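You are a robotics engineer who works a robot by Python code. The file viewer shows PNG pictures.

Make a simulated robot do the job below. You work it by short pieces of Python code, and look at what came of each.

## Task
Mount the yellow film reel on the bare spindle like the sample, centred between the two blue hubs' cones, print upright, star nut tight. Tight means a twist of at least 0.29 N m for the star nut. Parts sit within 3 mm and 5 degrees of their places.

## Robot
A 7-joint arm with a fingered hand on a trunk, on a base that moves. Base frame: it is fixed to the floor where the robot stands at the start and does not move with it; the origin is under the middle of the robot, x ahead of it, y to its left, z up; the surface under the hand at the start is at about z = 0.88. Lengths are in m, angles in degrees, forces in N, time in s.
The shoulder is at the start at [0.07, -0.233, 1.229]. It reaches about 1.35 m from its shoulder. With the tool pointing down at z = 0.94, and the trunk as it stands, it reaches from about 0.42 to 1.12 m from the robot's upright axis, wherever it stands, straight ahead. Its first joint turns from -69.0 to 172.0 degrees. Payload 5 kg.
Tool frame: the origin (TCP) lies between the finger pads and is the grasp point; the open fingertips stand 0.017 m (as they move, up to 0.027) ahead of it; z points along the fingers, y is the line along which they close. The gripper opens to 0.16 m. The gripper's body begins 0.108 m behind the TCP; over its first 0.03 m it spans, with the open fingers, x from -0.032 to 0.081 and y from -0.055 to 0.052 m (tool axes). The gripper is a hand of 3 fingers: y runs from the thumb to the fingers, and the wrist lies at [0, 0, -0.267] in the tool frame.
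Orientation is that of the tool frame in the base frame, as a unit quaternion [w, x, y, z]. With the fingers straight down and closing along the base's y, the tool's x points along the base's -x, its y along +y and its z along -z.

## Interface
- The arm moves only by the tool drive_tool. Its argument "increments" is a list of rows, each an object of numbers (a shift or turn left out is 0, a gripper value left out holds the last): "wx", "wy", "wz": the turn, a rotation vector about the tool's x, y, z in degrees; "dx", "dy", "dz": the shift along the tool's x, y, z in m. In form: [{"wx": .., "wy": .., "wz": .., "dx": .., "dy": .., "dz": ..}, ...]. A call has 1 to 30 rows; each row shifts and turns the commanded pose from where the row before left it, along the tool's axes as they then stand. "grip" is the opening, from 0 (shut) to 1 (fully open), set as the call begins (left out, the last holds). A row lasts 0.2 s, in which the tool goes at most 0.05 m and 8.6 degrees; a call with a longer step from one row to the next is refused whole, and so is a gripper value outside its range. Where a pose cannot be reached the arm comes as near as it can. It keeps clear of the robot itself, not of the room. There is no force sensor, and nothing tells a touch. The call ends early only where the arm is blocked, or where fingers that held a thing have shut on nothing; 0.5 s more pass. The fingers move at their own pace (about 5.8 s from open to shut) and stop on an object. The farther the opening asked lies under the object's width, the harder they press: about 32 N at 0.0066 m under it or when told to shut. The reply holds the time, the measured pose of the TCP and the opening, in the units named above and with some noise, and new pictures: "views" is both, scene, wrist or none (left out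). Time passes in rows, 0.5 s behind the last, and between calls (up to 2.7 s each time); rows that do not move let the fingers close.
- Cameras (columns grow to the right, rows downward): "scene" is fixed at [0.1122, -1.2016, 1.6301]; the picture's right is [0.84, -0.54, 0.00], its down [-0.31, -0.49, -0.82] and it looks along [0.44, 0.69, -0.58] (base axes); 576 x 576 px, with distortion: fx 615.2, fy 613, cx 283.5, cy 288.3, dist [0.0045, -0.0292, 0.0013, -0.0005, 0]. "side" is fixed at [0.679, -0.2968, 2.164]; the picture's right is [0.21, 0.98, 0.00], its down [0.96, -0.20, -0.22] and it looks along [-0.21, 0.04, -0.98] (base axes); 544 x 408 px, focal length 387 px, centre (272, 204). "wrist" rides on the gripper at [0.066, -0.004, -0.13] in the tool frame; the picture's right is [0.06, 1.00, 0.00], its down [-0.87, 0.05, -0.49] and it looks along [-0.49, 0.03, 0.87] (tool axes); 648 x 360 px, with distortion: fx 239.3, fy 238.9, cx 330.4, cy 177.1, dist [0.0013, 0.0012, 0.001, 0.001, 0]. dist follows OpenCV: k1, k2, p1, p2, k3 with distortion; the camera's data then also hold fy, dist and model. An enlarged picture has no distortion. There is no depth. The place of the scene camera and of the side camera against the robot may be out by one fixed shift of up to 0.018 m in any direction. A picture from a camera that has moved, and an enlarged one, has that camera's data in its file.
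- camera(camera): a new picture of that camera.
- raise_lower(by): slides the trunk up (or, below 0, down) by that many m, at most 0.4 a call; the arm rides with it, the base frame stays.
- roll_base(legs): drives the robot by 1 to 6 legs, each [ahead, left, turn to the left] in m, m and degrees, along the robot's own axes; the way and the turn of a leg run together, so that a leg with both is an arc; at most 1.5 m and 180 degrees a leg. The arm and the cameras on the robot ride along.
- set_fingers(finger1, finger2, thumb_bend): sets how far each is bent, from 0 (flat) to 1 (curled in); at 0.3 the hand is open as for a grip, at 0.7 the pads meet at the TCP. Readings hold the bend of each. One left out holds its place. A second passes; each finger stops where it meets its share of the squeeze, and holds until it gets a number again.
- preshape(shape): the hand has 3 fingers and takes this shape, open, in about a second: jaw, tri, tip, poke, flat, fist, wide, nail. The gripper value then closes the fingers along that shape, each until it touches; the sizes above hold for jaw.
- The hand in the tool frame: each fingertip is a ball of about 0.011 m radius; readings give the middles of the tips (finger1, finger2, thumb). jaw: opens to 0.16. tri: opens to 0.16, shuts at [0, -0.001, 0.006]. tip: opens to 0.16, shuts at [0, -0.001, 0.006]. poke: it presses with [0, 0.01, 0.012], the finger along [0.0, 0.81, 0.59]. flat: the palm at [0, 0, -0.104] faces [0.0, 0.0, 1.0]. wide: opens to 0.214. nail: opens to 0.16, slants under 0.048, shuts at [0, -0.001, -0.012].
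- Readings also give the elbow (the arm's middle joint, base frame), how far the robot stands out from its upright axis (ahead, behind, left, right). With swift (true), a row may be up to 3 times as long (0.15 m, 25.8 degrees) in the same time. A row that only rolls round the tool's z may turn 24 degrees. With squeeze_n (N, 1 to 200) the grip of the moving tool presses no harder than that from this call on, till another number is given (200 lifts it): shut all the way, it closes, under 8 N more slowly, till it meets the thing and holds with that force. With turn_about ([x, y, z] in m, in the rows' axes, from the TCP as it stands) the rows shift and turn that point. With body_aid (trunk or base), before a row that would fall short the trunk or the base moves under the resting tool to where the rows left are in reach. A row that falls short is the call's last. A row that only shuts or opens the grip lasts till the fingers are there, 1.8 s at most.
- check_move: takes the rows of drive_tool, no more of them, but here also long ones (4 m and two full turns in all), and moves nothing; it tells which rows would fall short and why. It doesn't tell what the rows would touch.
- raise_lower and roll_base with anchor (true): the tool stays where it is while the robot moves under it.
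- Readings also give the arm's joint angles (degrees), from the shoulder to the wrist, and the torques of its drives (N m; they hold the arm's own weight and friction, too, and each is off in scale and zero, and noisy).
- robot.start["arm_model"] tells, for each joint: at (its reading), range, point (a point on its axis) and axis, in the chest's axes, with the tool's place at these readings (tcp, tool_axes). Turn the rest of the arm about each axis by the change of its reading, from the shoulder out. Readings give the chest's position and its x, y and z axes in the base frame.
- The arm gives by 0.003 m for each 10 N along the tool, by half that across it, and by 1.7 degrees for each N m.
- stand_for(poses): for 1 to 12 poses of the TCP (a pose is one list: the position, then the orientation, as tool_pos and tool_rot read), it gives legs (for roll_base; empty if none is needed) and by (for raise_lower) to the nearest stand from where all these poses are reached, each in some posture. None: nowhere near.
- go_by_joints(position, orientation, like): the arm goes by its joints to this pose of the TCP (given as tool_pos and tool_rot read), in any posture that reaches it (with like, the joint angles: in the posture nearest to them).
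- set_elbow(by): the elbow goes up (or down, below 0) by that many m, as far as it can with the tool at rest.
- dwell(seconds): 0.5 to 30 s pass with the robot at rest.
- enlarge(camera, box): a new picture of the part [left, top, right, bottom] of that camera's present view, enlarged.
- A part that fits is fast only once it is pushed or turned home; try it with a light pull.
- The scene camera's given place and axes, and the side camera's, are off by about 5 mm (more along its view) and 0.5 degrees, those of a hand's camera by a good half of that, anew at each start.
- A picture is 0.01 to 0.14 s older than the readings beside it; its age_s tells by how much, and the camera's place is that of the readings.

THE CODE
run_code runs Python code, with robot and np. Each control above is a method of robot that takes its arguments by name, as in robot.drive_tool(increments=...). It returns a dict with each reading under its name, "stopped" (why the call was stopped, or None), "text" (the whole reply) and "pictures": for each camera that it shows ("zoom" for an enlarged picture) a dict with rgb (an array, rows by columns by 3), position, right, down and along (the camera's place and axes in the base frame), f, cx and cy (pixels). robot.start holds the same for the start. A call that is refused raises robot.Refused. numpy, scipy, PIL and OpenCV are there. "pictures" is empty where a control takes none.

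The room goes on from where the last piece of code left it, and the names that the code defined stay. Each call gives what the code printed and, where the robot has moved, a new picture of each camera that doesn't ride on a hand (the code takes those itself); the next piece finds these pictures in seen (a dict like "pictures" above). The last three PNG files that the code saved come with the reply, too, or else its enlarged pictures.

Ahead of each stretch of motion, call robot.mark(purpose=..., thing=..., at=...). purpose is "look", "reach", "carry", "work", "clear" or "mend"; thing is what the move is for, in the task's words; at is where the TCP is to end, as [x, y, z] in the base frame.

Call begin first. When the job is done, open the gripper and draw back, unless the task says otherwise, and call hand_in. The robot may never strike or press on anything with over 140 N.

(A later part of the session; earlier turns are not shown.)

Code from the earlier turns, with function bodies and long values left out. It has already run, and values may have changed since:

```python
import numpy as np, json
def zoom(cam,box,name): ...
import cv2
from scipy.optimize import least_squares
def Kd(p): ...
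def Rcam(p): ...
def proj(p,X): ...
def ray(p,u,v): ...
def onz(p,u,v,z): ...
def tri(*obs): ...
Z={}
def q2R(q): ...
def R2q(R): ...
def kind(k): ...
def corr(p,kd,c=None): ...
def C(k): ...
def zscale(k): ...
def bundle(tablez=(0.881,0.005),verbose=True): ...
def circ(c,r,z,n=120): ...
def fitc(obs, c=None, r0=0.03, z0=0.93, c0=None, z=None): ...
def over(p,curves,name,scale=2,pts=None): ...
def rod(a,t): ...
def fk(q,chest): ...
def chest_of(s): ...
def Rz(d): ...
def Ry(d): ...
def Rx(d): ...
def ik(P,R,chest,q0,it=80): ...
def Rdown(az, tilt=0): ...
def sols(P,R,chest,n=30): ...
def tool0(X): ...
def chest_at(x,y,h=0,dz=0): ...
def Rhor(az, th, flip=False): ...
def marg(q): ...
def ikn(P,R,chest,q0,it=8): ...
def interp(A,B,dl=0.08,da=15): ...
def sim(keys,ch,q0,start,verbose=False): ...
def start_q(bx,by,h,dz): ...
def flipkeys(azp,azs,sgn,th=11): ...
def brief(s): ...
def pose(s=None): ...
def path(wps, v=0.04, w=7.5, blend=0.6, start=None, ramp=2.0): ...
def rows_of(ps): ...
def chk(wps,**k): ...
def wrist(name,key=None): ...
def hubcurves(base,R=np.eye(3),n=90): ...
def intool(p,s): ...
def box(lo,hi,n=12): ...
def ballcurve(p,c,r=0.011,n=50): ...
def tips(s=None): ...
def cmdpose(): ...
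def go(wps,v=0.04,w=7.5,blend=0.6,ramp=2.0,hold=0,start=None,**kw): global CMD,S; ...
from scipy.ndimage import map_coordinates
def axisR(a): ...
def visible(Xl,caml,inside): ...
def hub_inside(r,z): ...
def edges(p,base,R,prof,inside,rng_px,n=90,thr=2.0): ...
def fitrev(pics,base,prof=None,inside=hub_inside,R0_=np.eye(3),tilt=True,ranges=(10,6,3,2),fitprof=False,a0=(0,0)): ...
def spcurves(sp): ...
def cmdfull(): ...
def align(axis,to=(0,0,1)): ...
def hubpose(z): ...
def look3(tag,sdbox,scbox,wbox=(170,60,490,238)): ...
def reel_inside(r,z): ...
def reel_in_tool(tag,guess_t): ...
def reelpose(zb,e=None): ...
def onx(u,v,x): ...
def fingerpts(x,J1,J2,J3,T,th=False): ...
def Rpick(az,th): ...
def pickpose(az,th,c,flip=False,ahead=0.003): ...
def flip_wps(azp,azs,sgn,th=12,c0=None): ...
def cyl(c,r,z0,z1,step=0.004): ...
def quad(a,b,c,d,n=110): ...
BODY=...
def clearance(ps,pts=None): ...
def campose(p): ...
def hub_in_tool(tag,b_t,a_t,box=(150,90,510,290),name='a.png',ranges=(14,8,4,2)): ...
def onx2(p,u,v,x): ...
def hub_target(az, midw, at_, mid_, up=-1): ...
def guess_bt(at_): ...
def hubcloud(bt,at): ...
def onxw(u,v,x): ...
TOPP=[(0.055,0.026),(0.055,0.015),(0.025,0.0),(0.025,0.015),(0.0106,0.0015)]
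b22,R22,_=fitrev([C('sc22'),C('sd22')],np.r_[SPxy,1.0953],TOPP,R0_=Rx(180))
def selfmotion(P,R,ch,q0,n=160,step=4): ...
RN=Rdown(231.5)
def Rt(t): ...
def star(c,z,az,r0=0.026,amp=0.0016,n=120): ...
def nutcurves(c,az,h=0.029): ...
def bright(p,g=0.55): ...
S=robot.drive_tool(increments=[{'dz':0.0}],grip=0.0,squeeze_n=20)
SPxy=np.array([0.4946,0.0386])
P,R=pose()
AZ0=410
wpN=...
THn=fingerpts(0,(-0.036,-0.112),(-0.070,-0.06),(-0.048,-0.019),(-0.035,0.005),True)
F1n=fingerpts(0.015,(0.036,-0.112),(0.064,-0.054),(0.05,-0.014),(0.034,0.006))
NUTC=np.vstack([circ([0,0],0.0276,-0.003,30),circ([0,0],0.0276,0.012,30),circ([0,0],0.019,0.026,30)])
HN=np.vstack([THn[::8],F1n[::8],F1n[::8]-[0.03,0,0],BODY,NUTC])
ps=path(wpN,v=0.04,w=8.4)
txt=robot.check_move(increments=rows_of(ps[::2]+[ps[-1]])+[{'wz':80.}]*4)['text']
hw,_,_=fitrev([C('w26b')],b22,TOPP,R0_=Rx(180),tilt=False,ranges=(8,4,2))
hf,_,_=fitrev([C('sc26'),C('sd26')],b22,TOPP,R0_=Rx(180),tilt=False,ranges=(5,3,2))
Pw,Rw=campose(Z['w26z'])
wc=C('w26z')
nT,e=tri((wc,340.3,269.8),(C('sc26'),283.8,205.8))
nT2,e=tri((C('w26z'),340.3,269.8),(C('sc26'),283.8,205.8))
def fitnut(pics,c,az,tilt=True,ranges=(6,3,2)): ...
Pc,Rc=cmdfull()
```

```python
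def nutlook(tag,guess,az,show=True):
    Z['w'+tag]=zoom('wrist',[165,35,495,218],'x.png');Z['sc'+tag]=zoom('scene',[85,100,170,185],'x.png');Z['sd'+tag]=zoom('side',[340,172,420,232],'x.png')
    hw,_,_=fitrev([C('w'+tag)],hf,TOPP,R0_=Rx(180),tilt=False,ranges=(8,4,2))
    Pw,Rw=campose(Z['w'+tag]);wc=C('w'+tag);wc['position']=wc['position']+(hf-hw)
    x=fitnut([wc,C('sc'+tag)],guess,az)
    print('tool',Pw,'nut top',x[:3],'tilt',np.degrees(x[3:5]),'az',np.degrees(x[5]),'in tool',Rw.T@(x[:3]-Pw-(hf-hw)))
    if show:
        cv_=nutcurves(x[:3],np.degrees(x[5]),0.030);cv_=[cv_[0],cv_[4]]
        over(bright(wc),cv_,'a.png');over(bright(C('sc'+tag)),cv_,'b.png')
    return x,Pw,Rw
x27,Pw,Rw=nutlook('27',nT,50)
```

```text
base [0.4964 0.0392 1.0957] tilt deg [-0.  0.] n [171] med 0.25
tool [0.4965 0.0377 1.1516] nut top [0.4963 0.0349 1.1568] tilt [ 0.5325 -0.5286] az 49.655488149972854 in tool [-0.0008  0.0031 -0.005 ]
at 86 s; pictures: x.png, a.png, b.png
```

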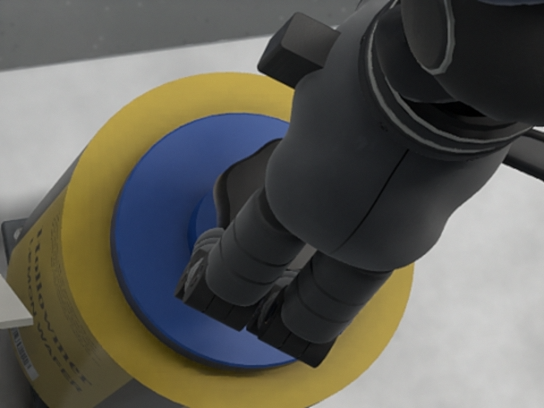

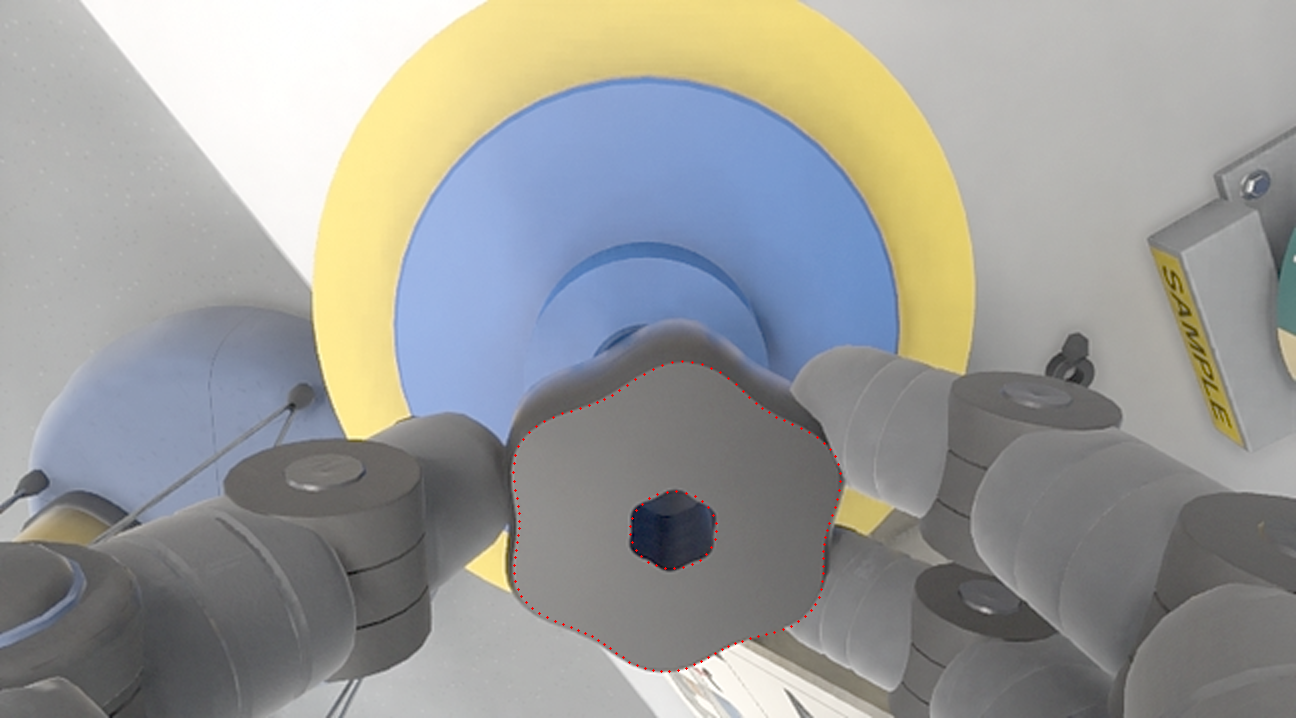

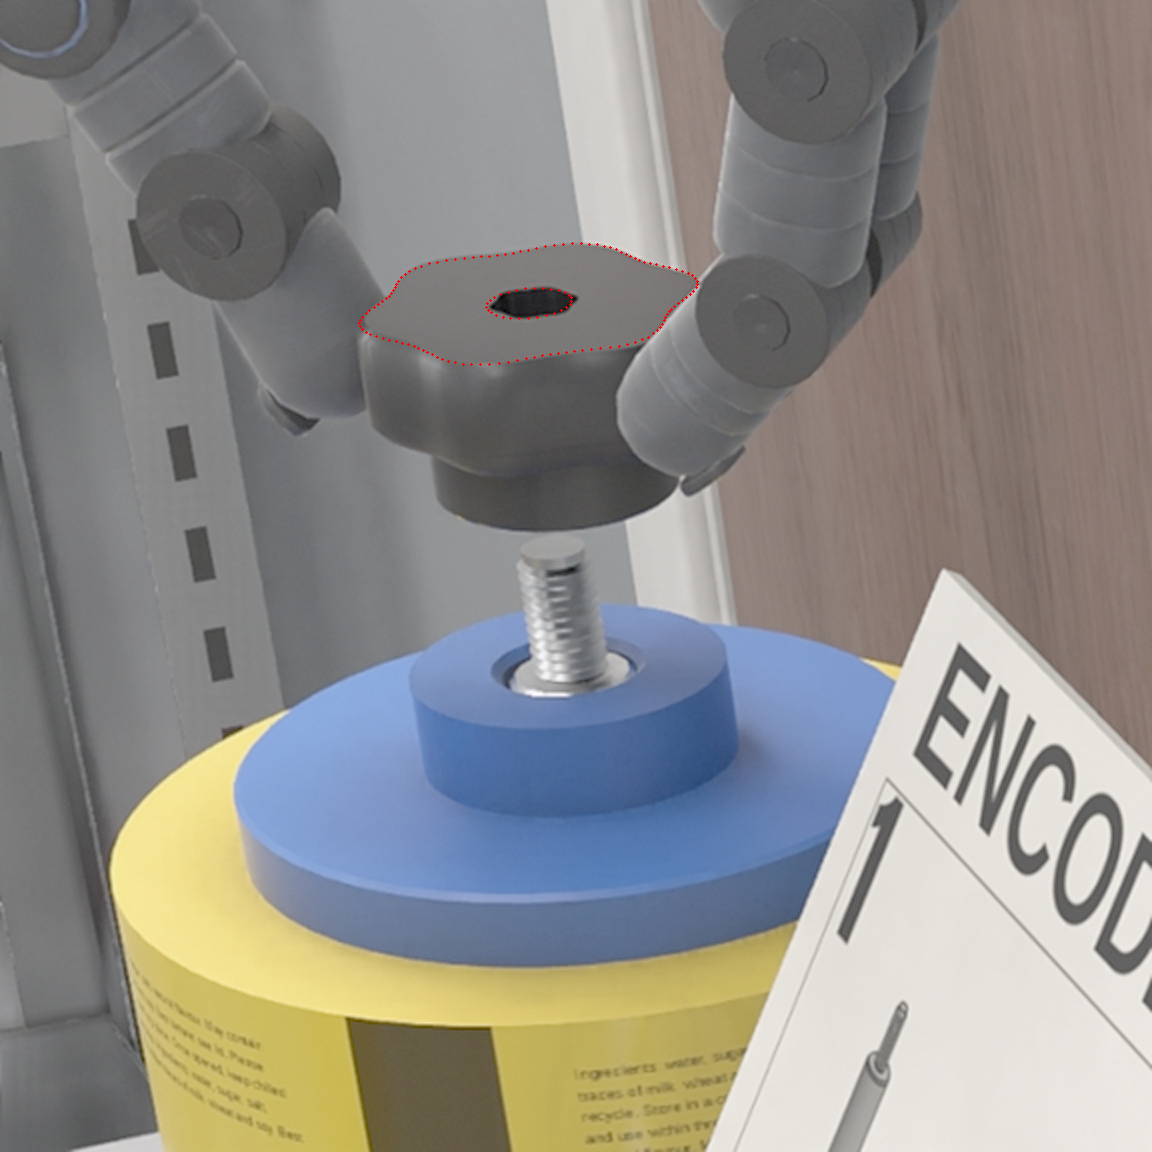

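```python
SPT=np.array([0.4949,0.0387])
n_t=np.array([-0.0008,0.0028,-0.005])
def nutpose(ztop,az): 
    R=Rdown(az);return np.r_[SPT,ztop]-R@n_t,R
go([nutpose(1.1515,AZ0),nutpose(1.1405,AZ0)],v=0.003,ramp=0,blend=0.3,start=(np.array([0.495,0.0382,1.1525]),Rc),hold=1)
x28,Pw,Rw=nutlook('28',np.r_[SPT,pose()[0][2]+0.005],50)
Pc,Rc=cmdfull()
```

```text
7 rows; err mm [0.1 1.8 0.6] deg [ 0.16  0.2  -0.2 ]
{'stopped': None, 'time_s': 87.7, 'tool_pos': [0.4934, 0.0429, 1.1361], 'tool_rot': [-0.002, 0.907, 0.421, -0.001], 'gripper_width': 0.0401, 'bend': [0.6, 0.6, 0.6], 'fingertips': [[0.0147, 0.0309, 0.0063], [-0.0159, 0.0317, 0.0065], [-0.0005, -0.0327, 0.0046]], 'joint angles': [113.2, -3.6, -127.9, 89.2, -50.8, 23.5, -141.7], 'joint torques': [49.35, 6.23, 14.73, -9.93, 0.0, 0.16, -0.46], 'elbow': [0.298, -0.2764, 1.724], 'robot x, y, heading': [-0.2766, -0.0614, -5.1]}
base [0.4957 0.0403 1.0968] tilt deg [-0.  0.] n [169] med 0.3
tool [0.4944 0.0416 1.1365] nut top [0.4944 0.038  1.1403] tilt [-0.2077 -0.7592] az 49.803487455182484 in tool [-0.001   0.0024 -0.0047]
meas-cmd mm [-0.7  0.9 -0. ] deg [ 0.16  0.2  -0.21] sv [1.001 1.    0.999]
at 88 s; pictures: scene, side, x.png, a.png, b.png
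```

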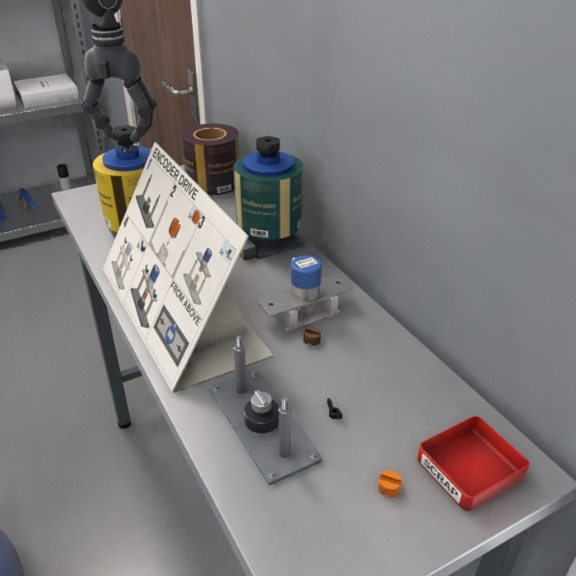

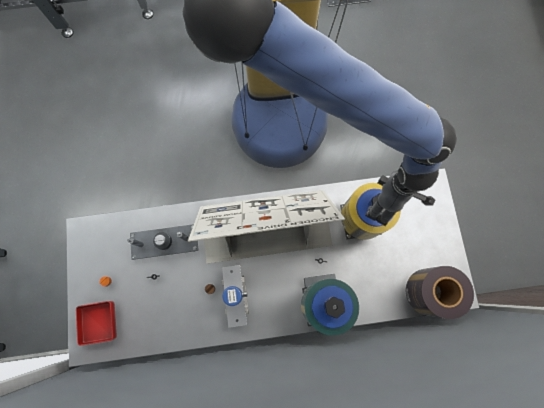

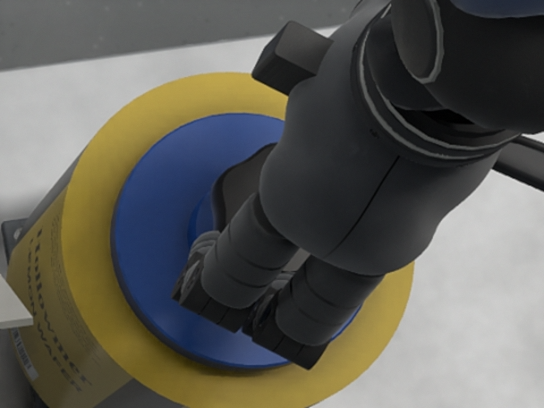

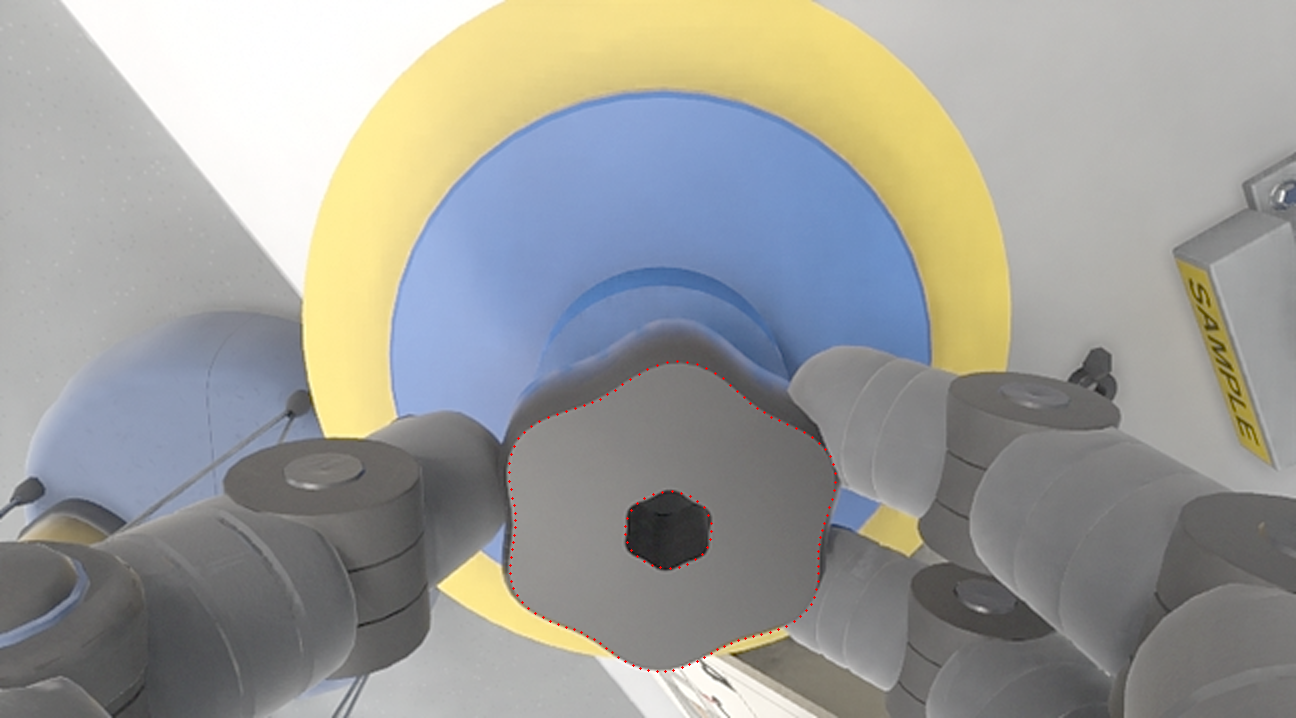

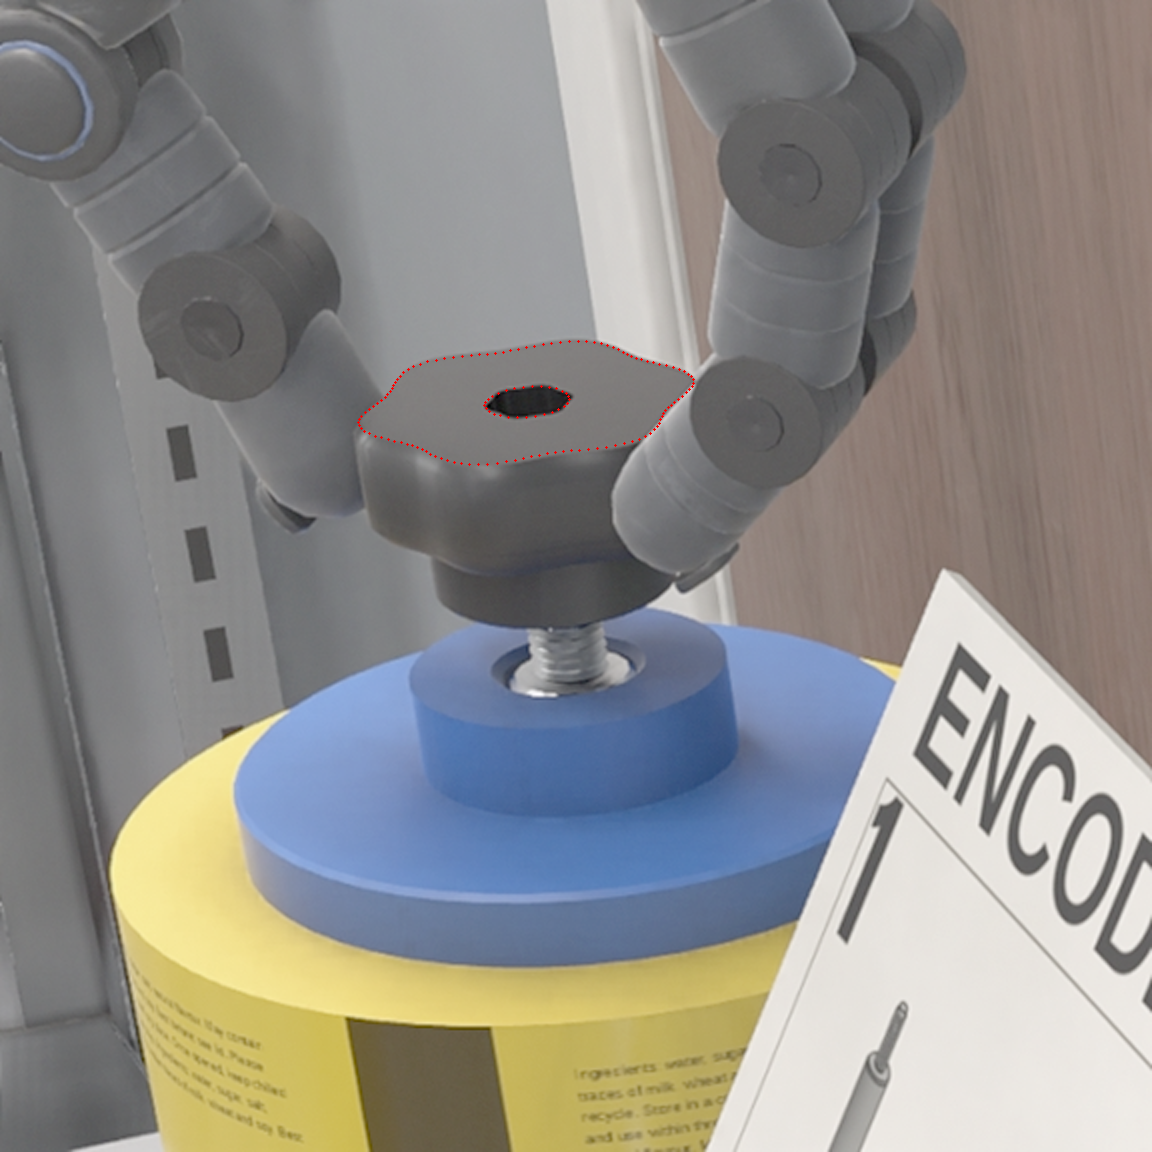

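```python
S=robot.drive_tool(increments=[{'dz':0.002}]*4);brief(S)
x29,Pw,Rw=nutlook('29',x28[:3]-[0,0,0.007],50)
Pc,Rc=cmdfull()
```

```text
{'stopped': None, 'time_s': 88.8, 'tool_pos': [0.4934, 0.0429, 1.1298], 'tool_rot': [-0.002, 0.907, 0.421, -0.001], 'gripper_width': 0.0399, 'bend': [0.6, 0.6, 0.6], 'fingertips': [[0.0152, 0.0303, 0.0062], [-0.0155, 0.0311, 0.005], [-0.0005, -0.0327, 0.0046]], 'joint angles': [112.6, -3.8, -128.2, 88.8, -50.6, 23.2, -141.8], 'joint torques': [47.69, 6.4, 12.48, -11.1, 0.2, -0.47, -0.39], 'elbow': [0.2976, -0.2771, 1.7192], 'robot x, y, heading': [-0.2766, -0.0613, -5.1]}
base [0.496  0.0393 1.0951] tilt deg [-0.  0.] n [153] med 0.34
tool [0.4952 0.0408 1.1273] nut top [0.4947 0.0384 1.133 ] tilt [ 0.0799 -0.0661] az 49.93989655934962 in tool [-0.0009  0.0021 -0.0049]
meas-cmd mm [-0.3  0.9  2.2] deg [ 0.18  0.2  -0.19] sv [1. 1. 1.]
at 89 s; pictures: scene, side, x.png, a.png, b.png
```

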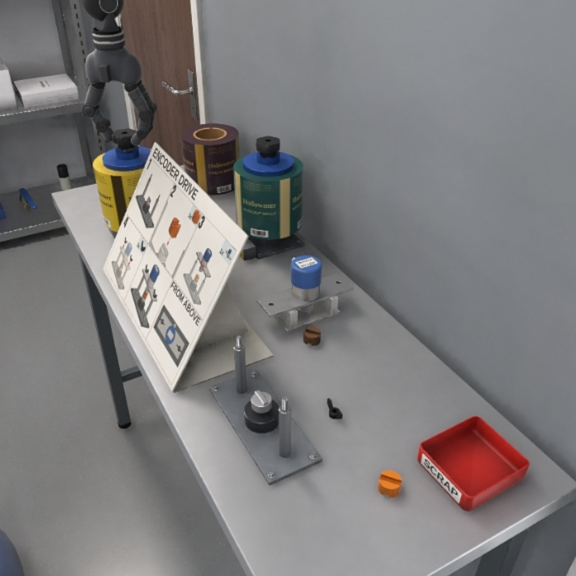

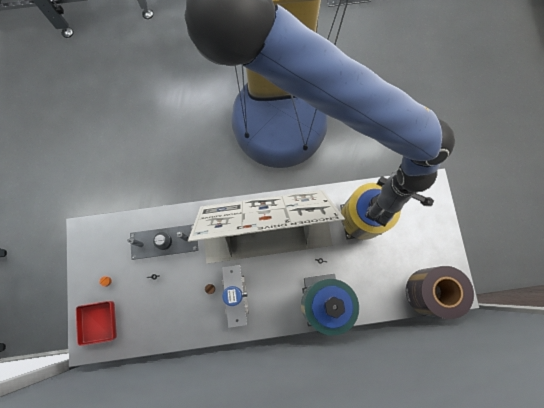

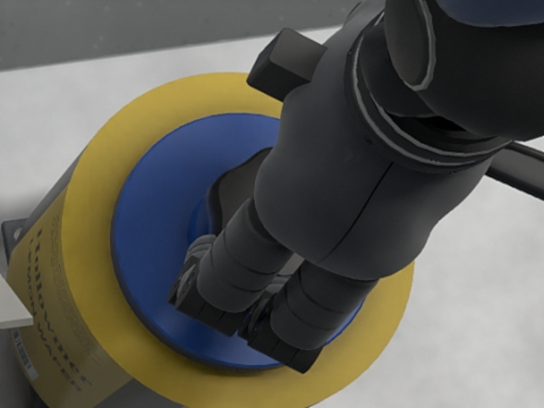

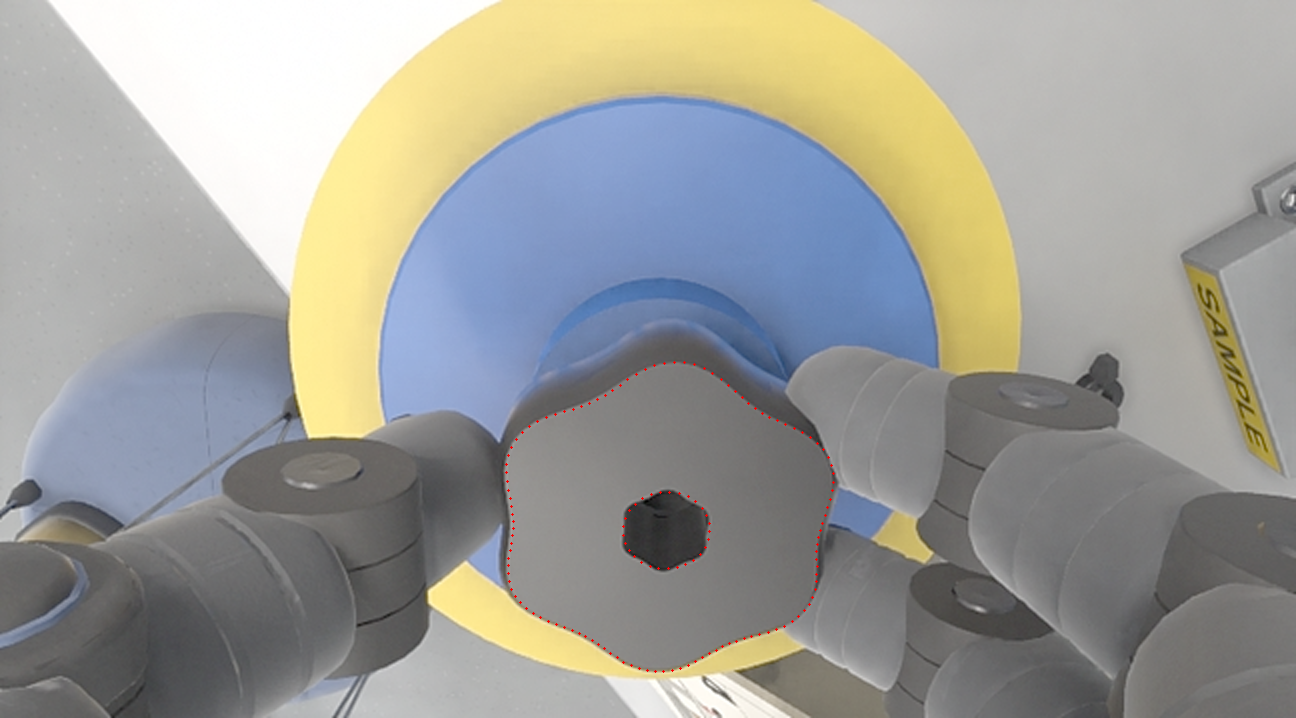

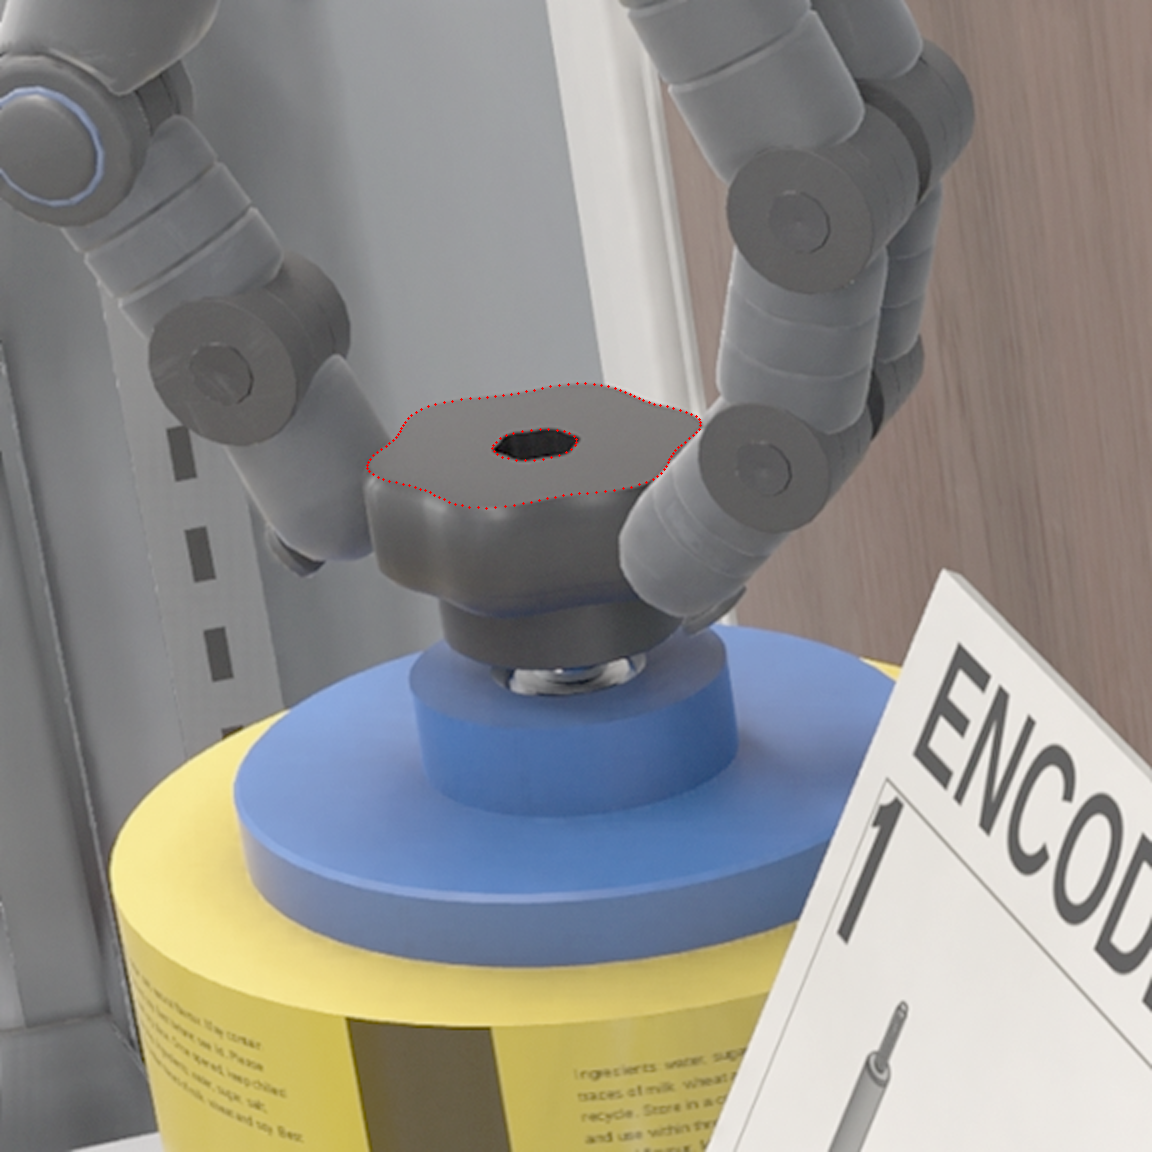

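```python
S=robot.drive_tool(increments=[{'dz':0.0016}]*3);brief(S)
x30,Pw,Rw=nutlook('30',x29[:3]-[0,0,0.003],50)
Pc,Rc=cmdfull();print(Pc)
```

```text
{'stopped': None, 'time_s': 89.5, 'tool_pos': [0.4932, 0.0428, 1.1293], 'tool_rot': [-0.002, 0.907, 0.421, 0.0], 'gripper_width': 0.0402, 'bend': [0.6, 0.6, 0.6], 'fingertips': [[0.0152, 0.0303, 0.0062], [-0.0155, 0.0311, 0.005], [-0.0005, -0.0327, 0.0046]], 'joint angles': [112.5, -3.7, -128.2, 88.9, -50.5, 23.0, -141.8], 'joint torques': [40.77, 4.83, 8.69, -7.64, -0.5, 0.17, -0.3], 'elbow': [0.2979, -0.2769, 1.7194], 'robot x, y, heading': [-0.2766, -0.0613, -5.1]}
base [0.496  0.0392 1.0958] tilt deg [-0. -0.] n [151] med 0.27
tool [0.495  0.0406 1.1277] nut top [0.4946 0.0383 1.133 ] tilt [ 0.3894 -0.0203] az 49.86864917424814 in tool [-0.0009  0.0022 -0.0052]
meas-cmd mm [-0.5  0.8  6.7] deg [ 0.23  0.1  -0.19] sv [1. 1. 1.]
[0.4937 0.042  1.1226]
at 90 s; pictures: scene, side, x.png, a.png, b.png
```

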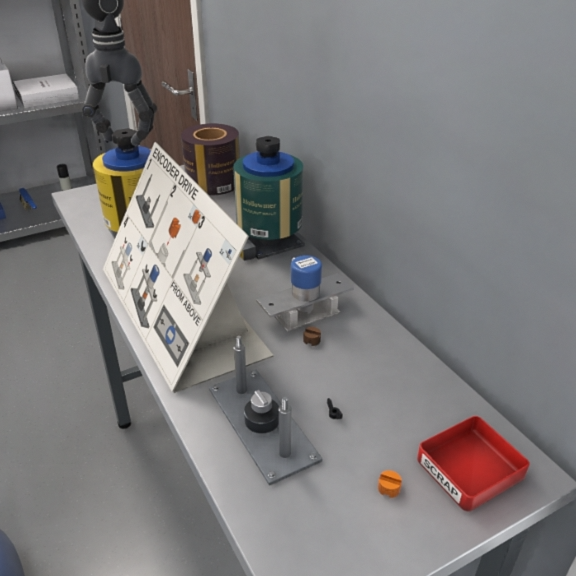

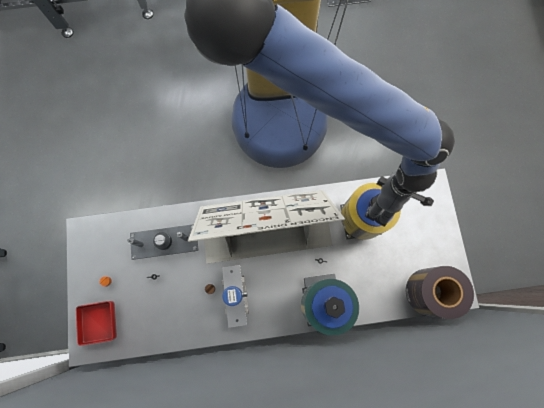

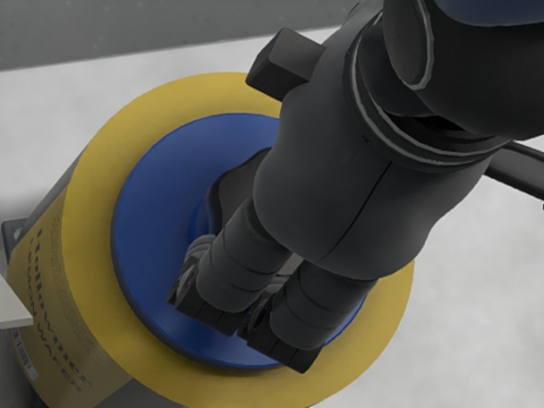

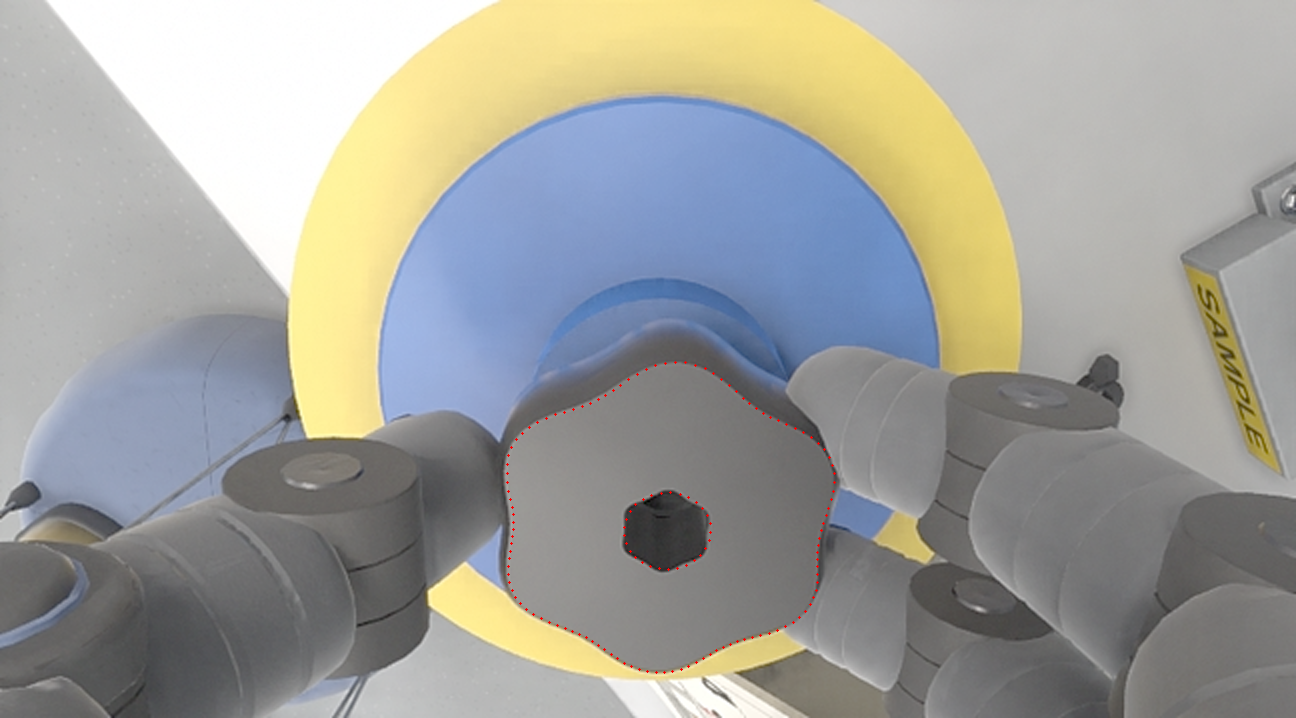

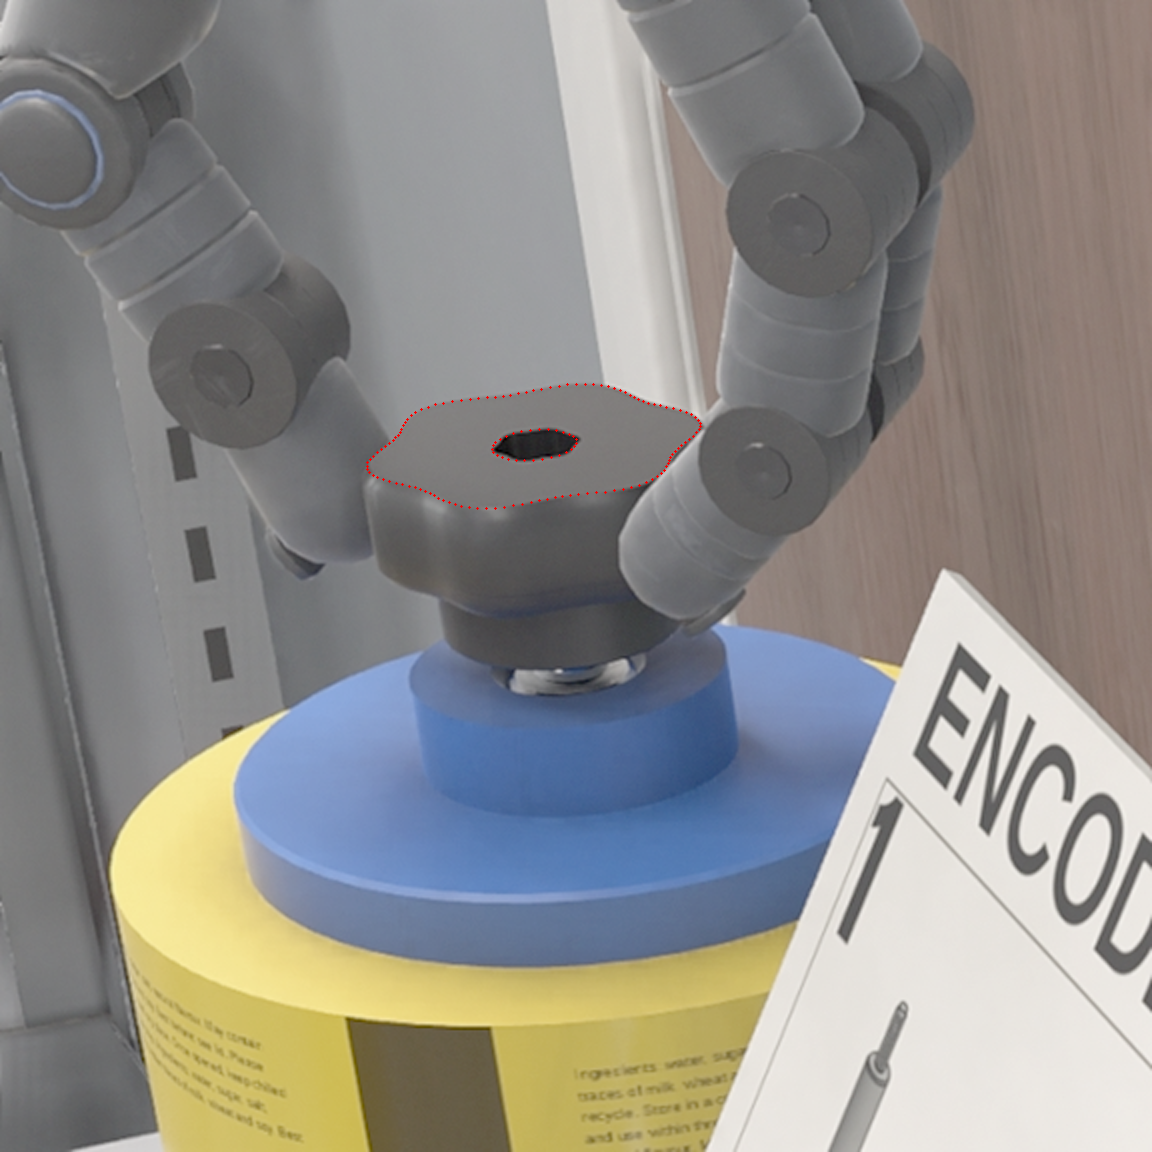

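```python
robot.mark(purpose='work',thing='star nut',at=[float(SPT[0]),float(SPT[1]),1.122])
rows=[{'wz':8.0,'dz':-0.002},{'wz':14.0}]+[{'wz':20.0}]*13+[{'wz':12.0},{'wz':6.0}]
print(sum(r['wz'] for r in rows))
try:
    S=robot.drive_tool(increments=rows,turn_about=[-0.0008,0.0024,0.0]);brief(S)
    x31,Pw,Rw=nutlook('31',x30[:3]-[0,0,0.001],110)
    Pc,Rc=cmdfull();print(Pc)
except robot.Refused as e: print('refused',e)
```

```text
300.0
{'stopped': None, 'time_s': 93.5, 'tool_pos': [0.4925, 0.0397, 1.1272], 'tool_rot': [-0.001, 0.574, 0.819, 0.002], 'gripper_width': 0.0423, 'bend': [0.6, 0.6, 0.6], 'fingertips': [[0.0152, 0.0303, 0.0062], [-0.0155, 0.0311, 0.005], [-0.0005, -0.0327, 0.0046]], 'joint angles': [99.6, 2.8, -108.5, 86.0, -72.6, 10.5, 148.3], 'joint torques': [48.35, 1.98, 16.16, -8.54, -0.13, -0.23, -0.43], 'elbow': [0.3254, -0.3379, 1.6066], 'robot x, y, heading': [-0.2766, -0.0613, -5.1]}
base [0.4958 0.0398 1.0967] tilt deg [-0. -0.] n [153] med 0.35
tool [0.4939 0.0392 1.1266] nut top [0.4948 0.0383 1.1316] tilt [ 0.0888 -0.1175] az 110.33489951031116 in tool [-0.0009  0.0022 -0.0057]
meas-cmd mm [ 0.3 -0.3  2.6] deg [ 0.25 -0.06 -0.07] sv [1.001 1.    0.999]
[0.4922 0.04   1.1246]
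at 93 s; pictures: scene, side, x.png, a.png, b.png
```

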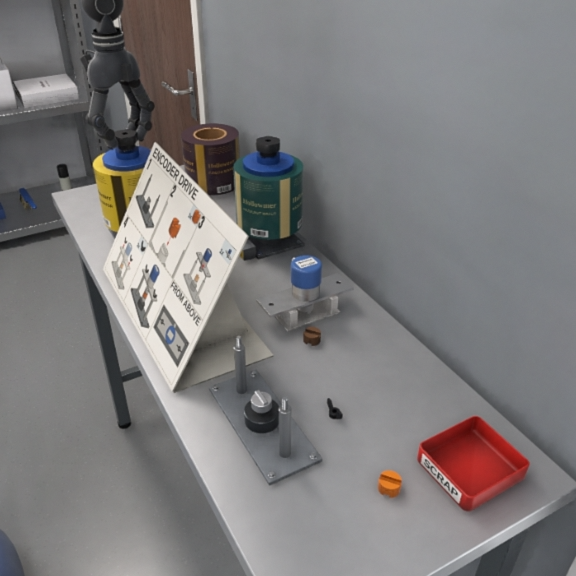

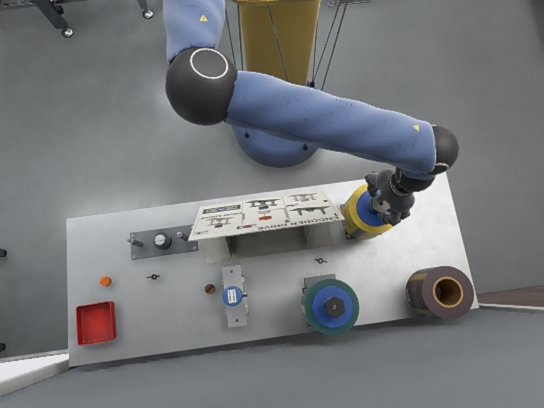

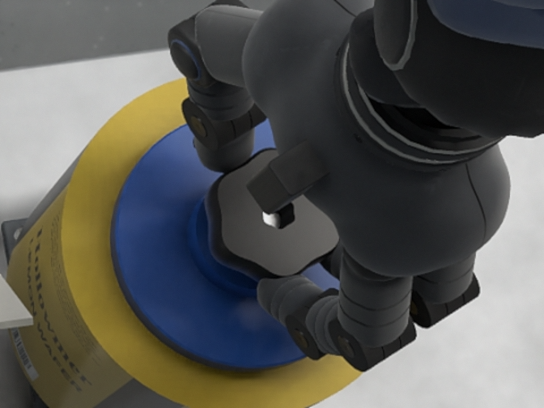

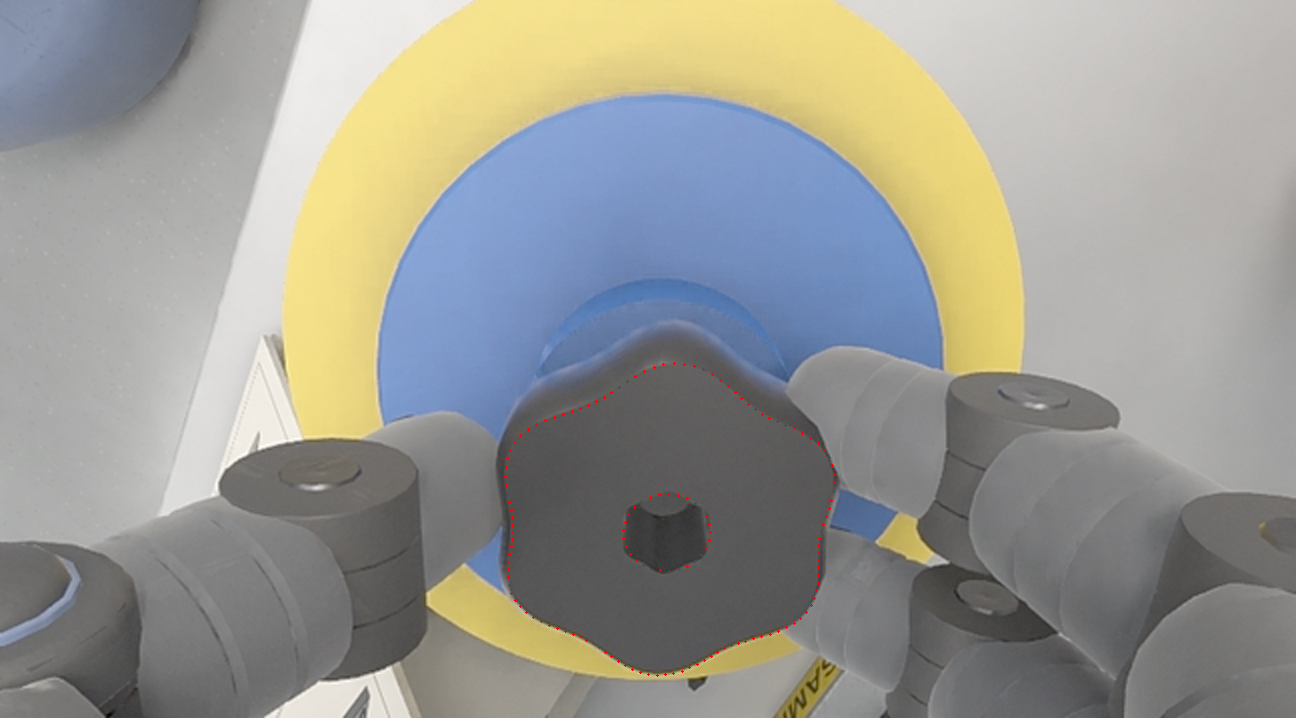

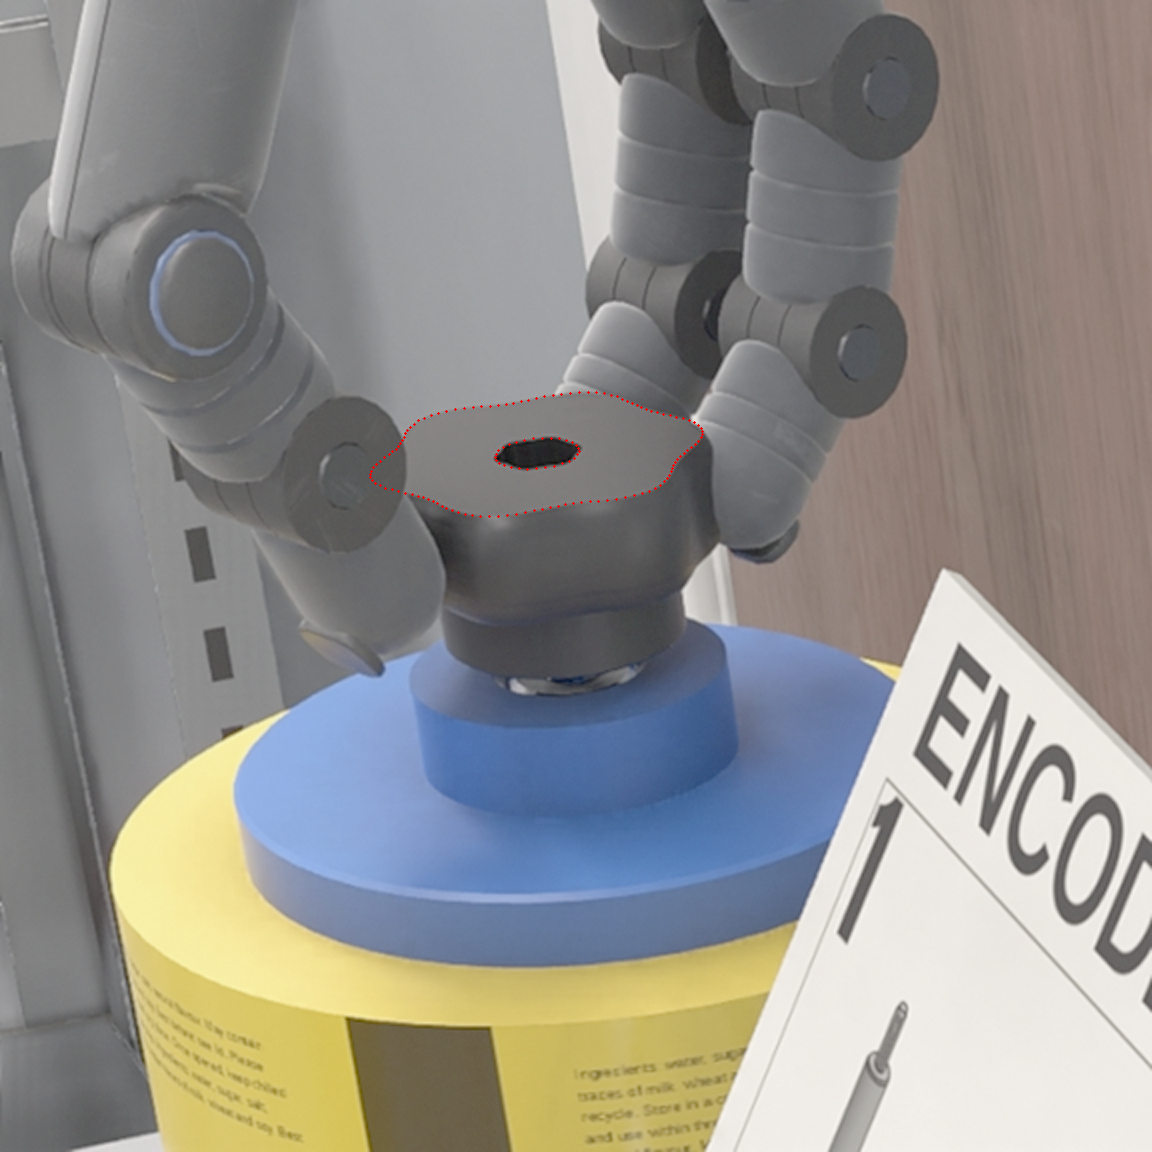

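```python
TA_=[-0.0008,0.0022,0.0]
def rollrows(total,top=23.5,first=None):
    sg=np.sign(total);a=abs(total)
    head=[8.0,16.0];tail=[14.0,7.0];rest=a-sum(head)-sum(tail);n=int(np.ceil(rest/top))
    rows=[{'wz':float(sg*v)} for v in head+[rest/n]*n+tail]
    if first: rows[0].update(first)
    return rows
def back(total=300,dz=0.0):
    global S
    S=robot.drive_tool(increments=[{'dz':0.0}]+rollrows(-total,first={'dz':dz}),grip=0.40,turn_about=TA_);print('back',S['stopped'],S['time_s'],S['tool_pos'],S['gripper_width'],S['joint angles'][6],S['joint torques'][6])
def stroke(total=300,dz=0.0014,sq=20):
    global S
    S=robot.drive_tool(increments=[{'dz':0.0}]+rollrows(total,top=22,first={'dz':dz}),grip=0.0,squeeze_n=sq,turn_about=TA_);print('turn',S['stopped'],S['time_s'],S['tool_pos'],S['gripper_width'],S['joint angles'][6],S['joint torques'])
back(300,-0.002)
x32,_,_=nutlook('32',x31[:3],50)
if not S['stopped'] and abs(x32[2]-x31[2])<0.001 and abs(np.degrees(x32[5])-50)<6:
    stroke()
    x33,_,_=nutlook('33',x32[:3]-[0,0,0.0014],110)
    if not S['stopped'] and x33[2]<x32[2]-0.0008:
        back();stroke()
        x34,_,_=nutlook('34',x33[:3]-[0,0,0.0014],110)
Pc,Rc=cmdfull();print(Pc)
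```

```text
back None 98.7 [0.4935, 0.0416, 1.1271] 0.0641 -131.4 -0.27
base [0.4963 0.0396 1.0963] tilt deg [-0.  0.] n [163] med 0.37
tool [0.4959 0.0393 1.1255] nut top [0.4946 0.0384 1.1315] tilt [ 0.2273 -0.11  ] az 50.36286207807492 in tool [ 0.0001  0.0006 -0.0064]
turn None 104.0 [0.4935, 0.0387, 1.1244] 0.0398 148.1 [49.26, 3.48, 17.95, -5.48, -1.23, 0.66, -0.31]
base [0.4948 0.0394 1.0957] tilt deg [-0. -0.] n [161] med 0.3
tool [0.494  0.0384 1.1239] nut top [0.4949 0.0383 1.1301] tilt [ 0.0526 -0.086 ] az 110.83194664638228 in tool [-0.0001  0.0014 -0.006 ]
back None 108.6 [0.4933, 0.0401, 1.125] 0.0637 -131.5 -0.52
turn None 113.9 [0.4915, 0.0385, 1.1229] 0.0416 147.8 [48.61, -0.19, 19.54, -5.77, 0.83, 0.99, -0.47]
base [0.4952 0.0398 1.0946] tilt deg [ 0. -0.] n [167] med 0.39
tool [0.4936 0.0385 1.1211] nut top [0.4949 0.0383 1.1287] tilt [ 0.0109 -0.0716] az 110.8951273065076 in tool [-0.0001  0.0021 -0.0063]
meas-cmd mm [-1.1 -1.1 -1. ] deg [ 0.12 -0.24 -0.02] sv [1.001 1.    1.   ]
[0.4926 0.0396 1.1239]
at 114 s; pictures: scene, side, x.png, a.png, b.png
```

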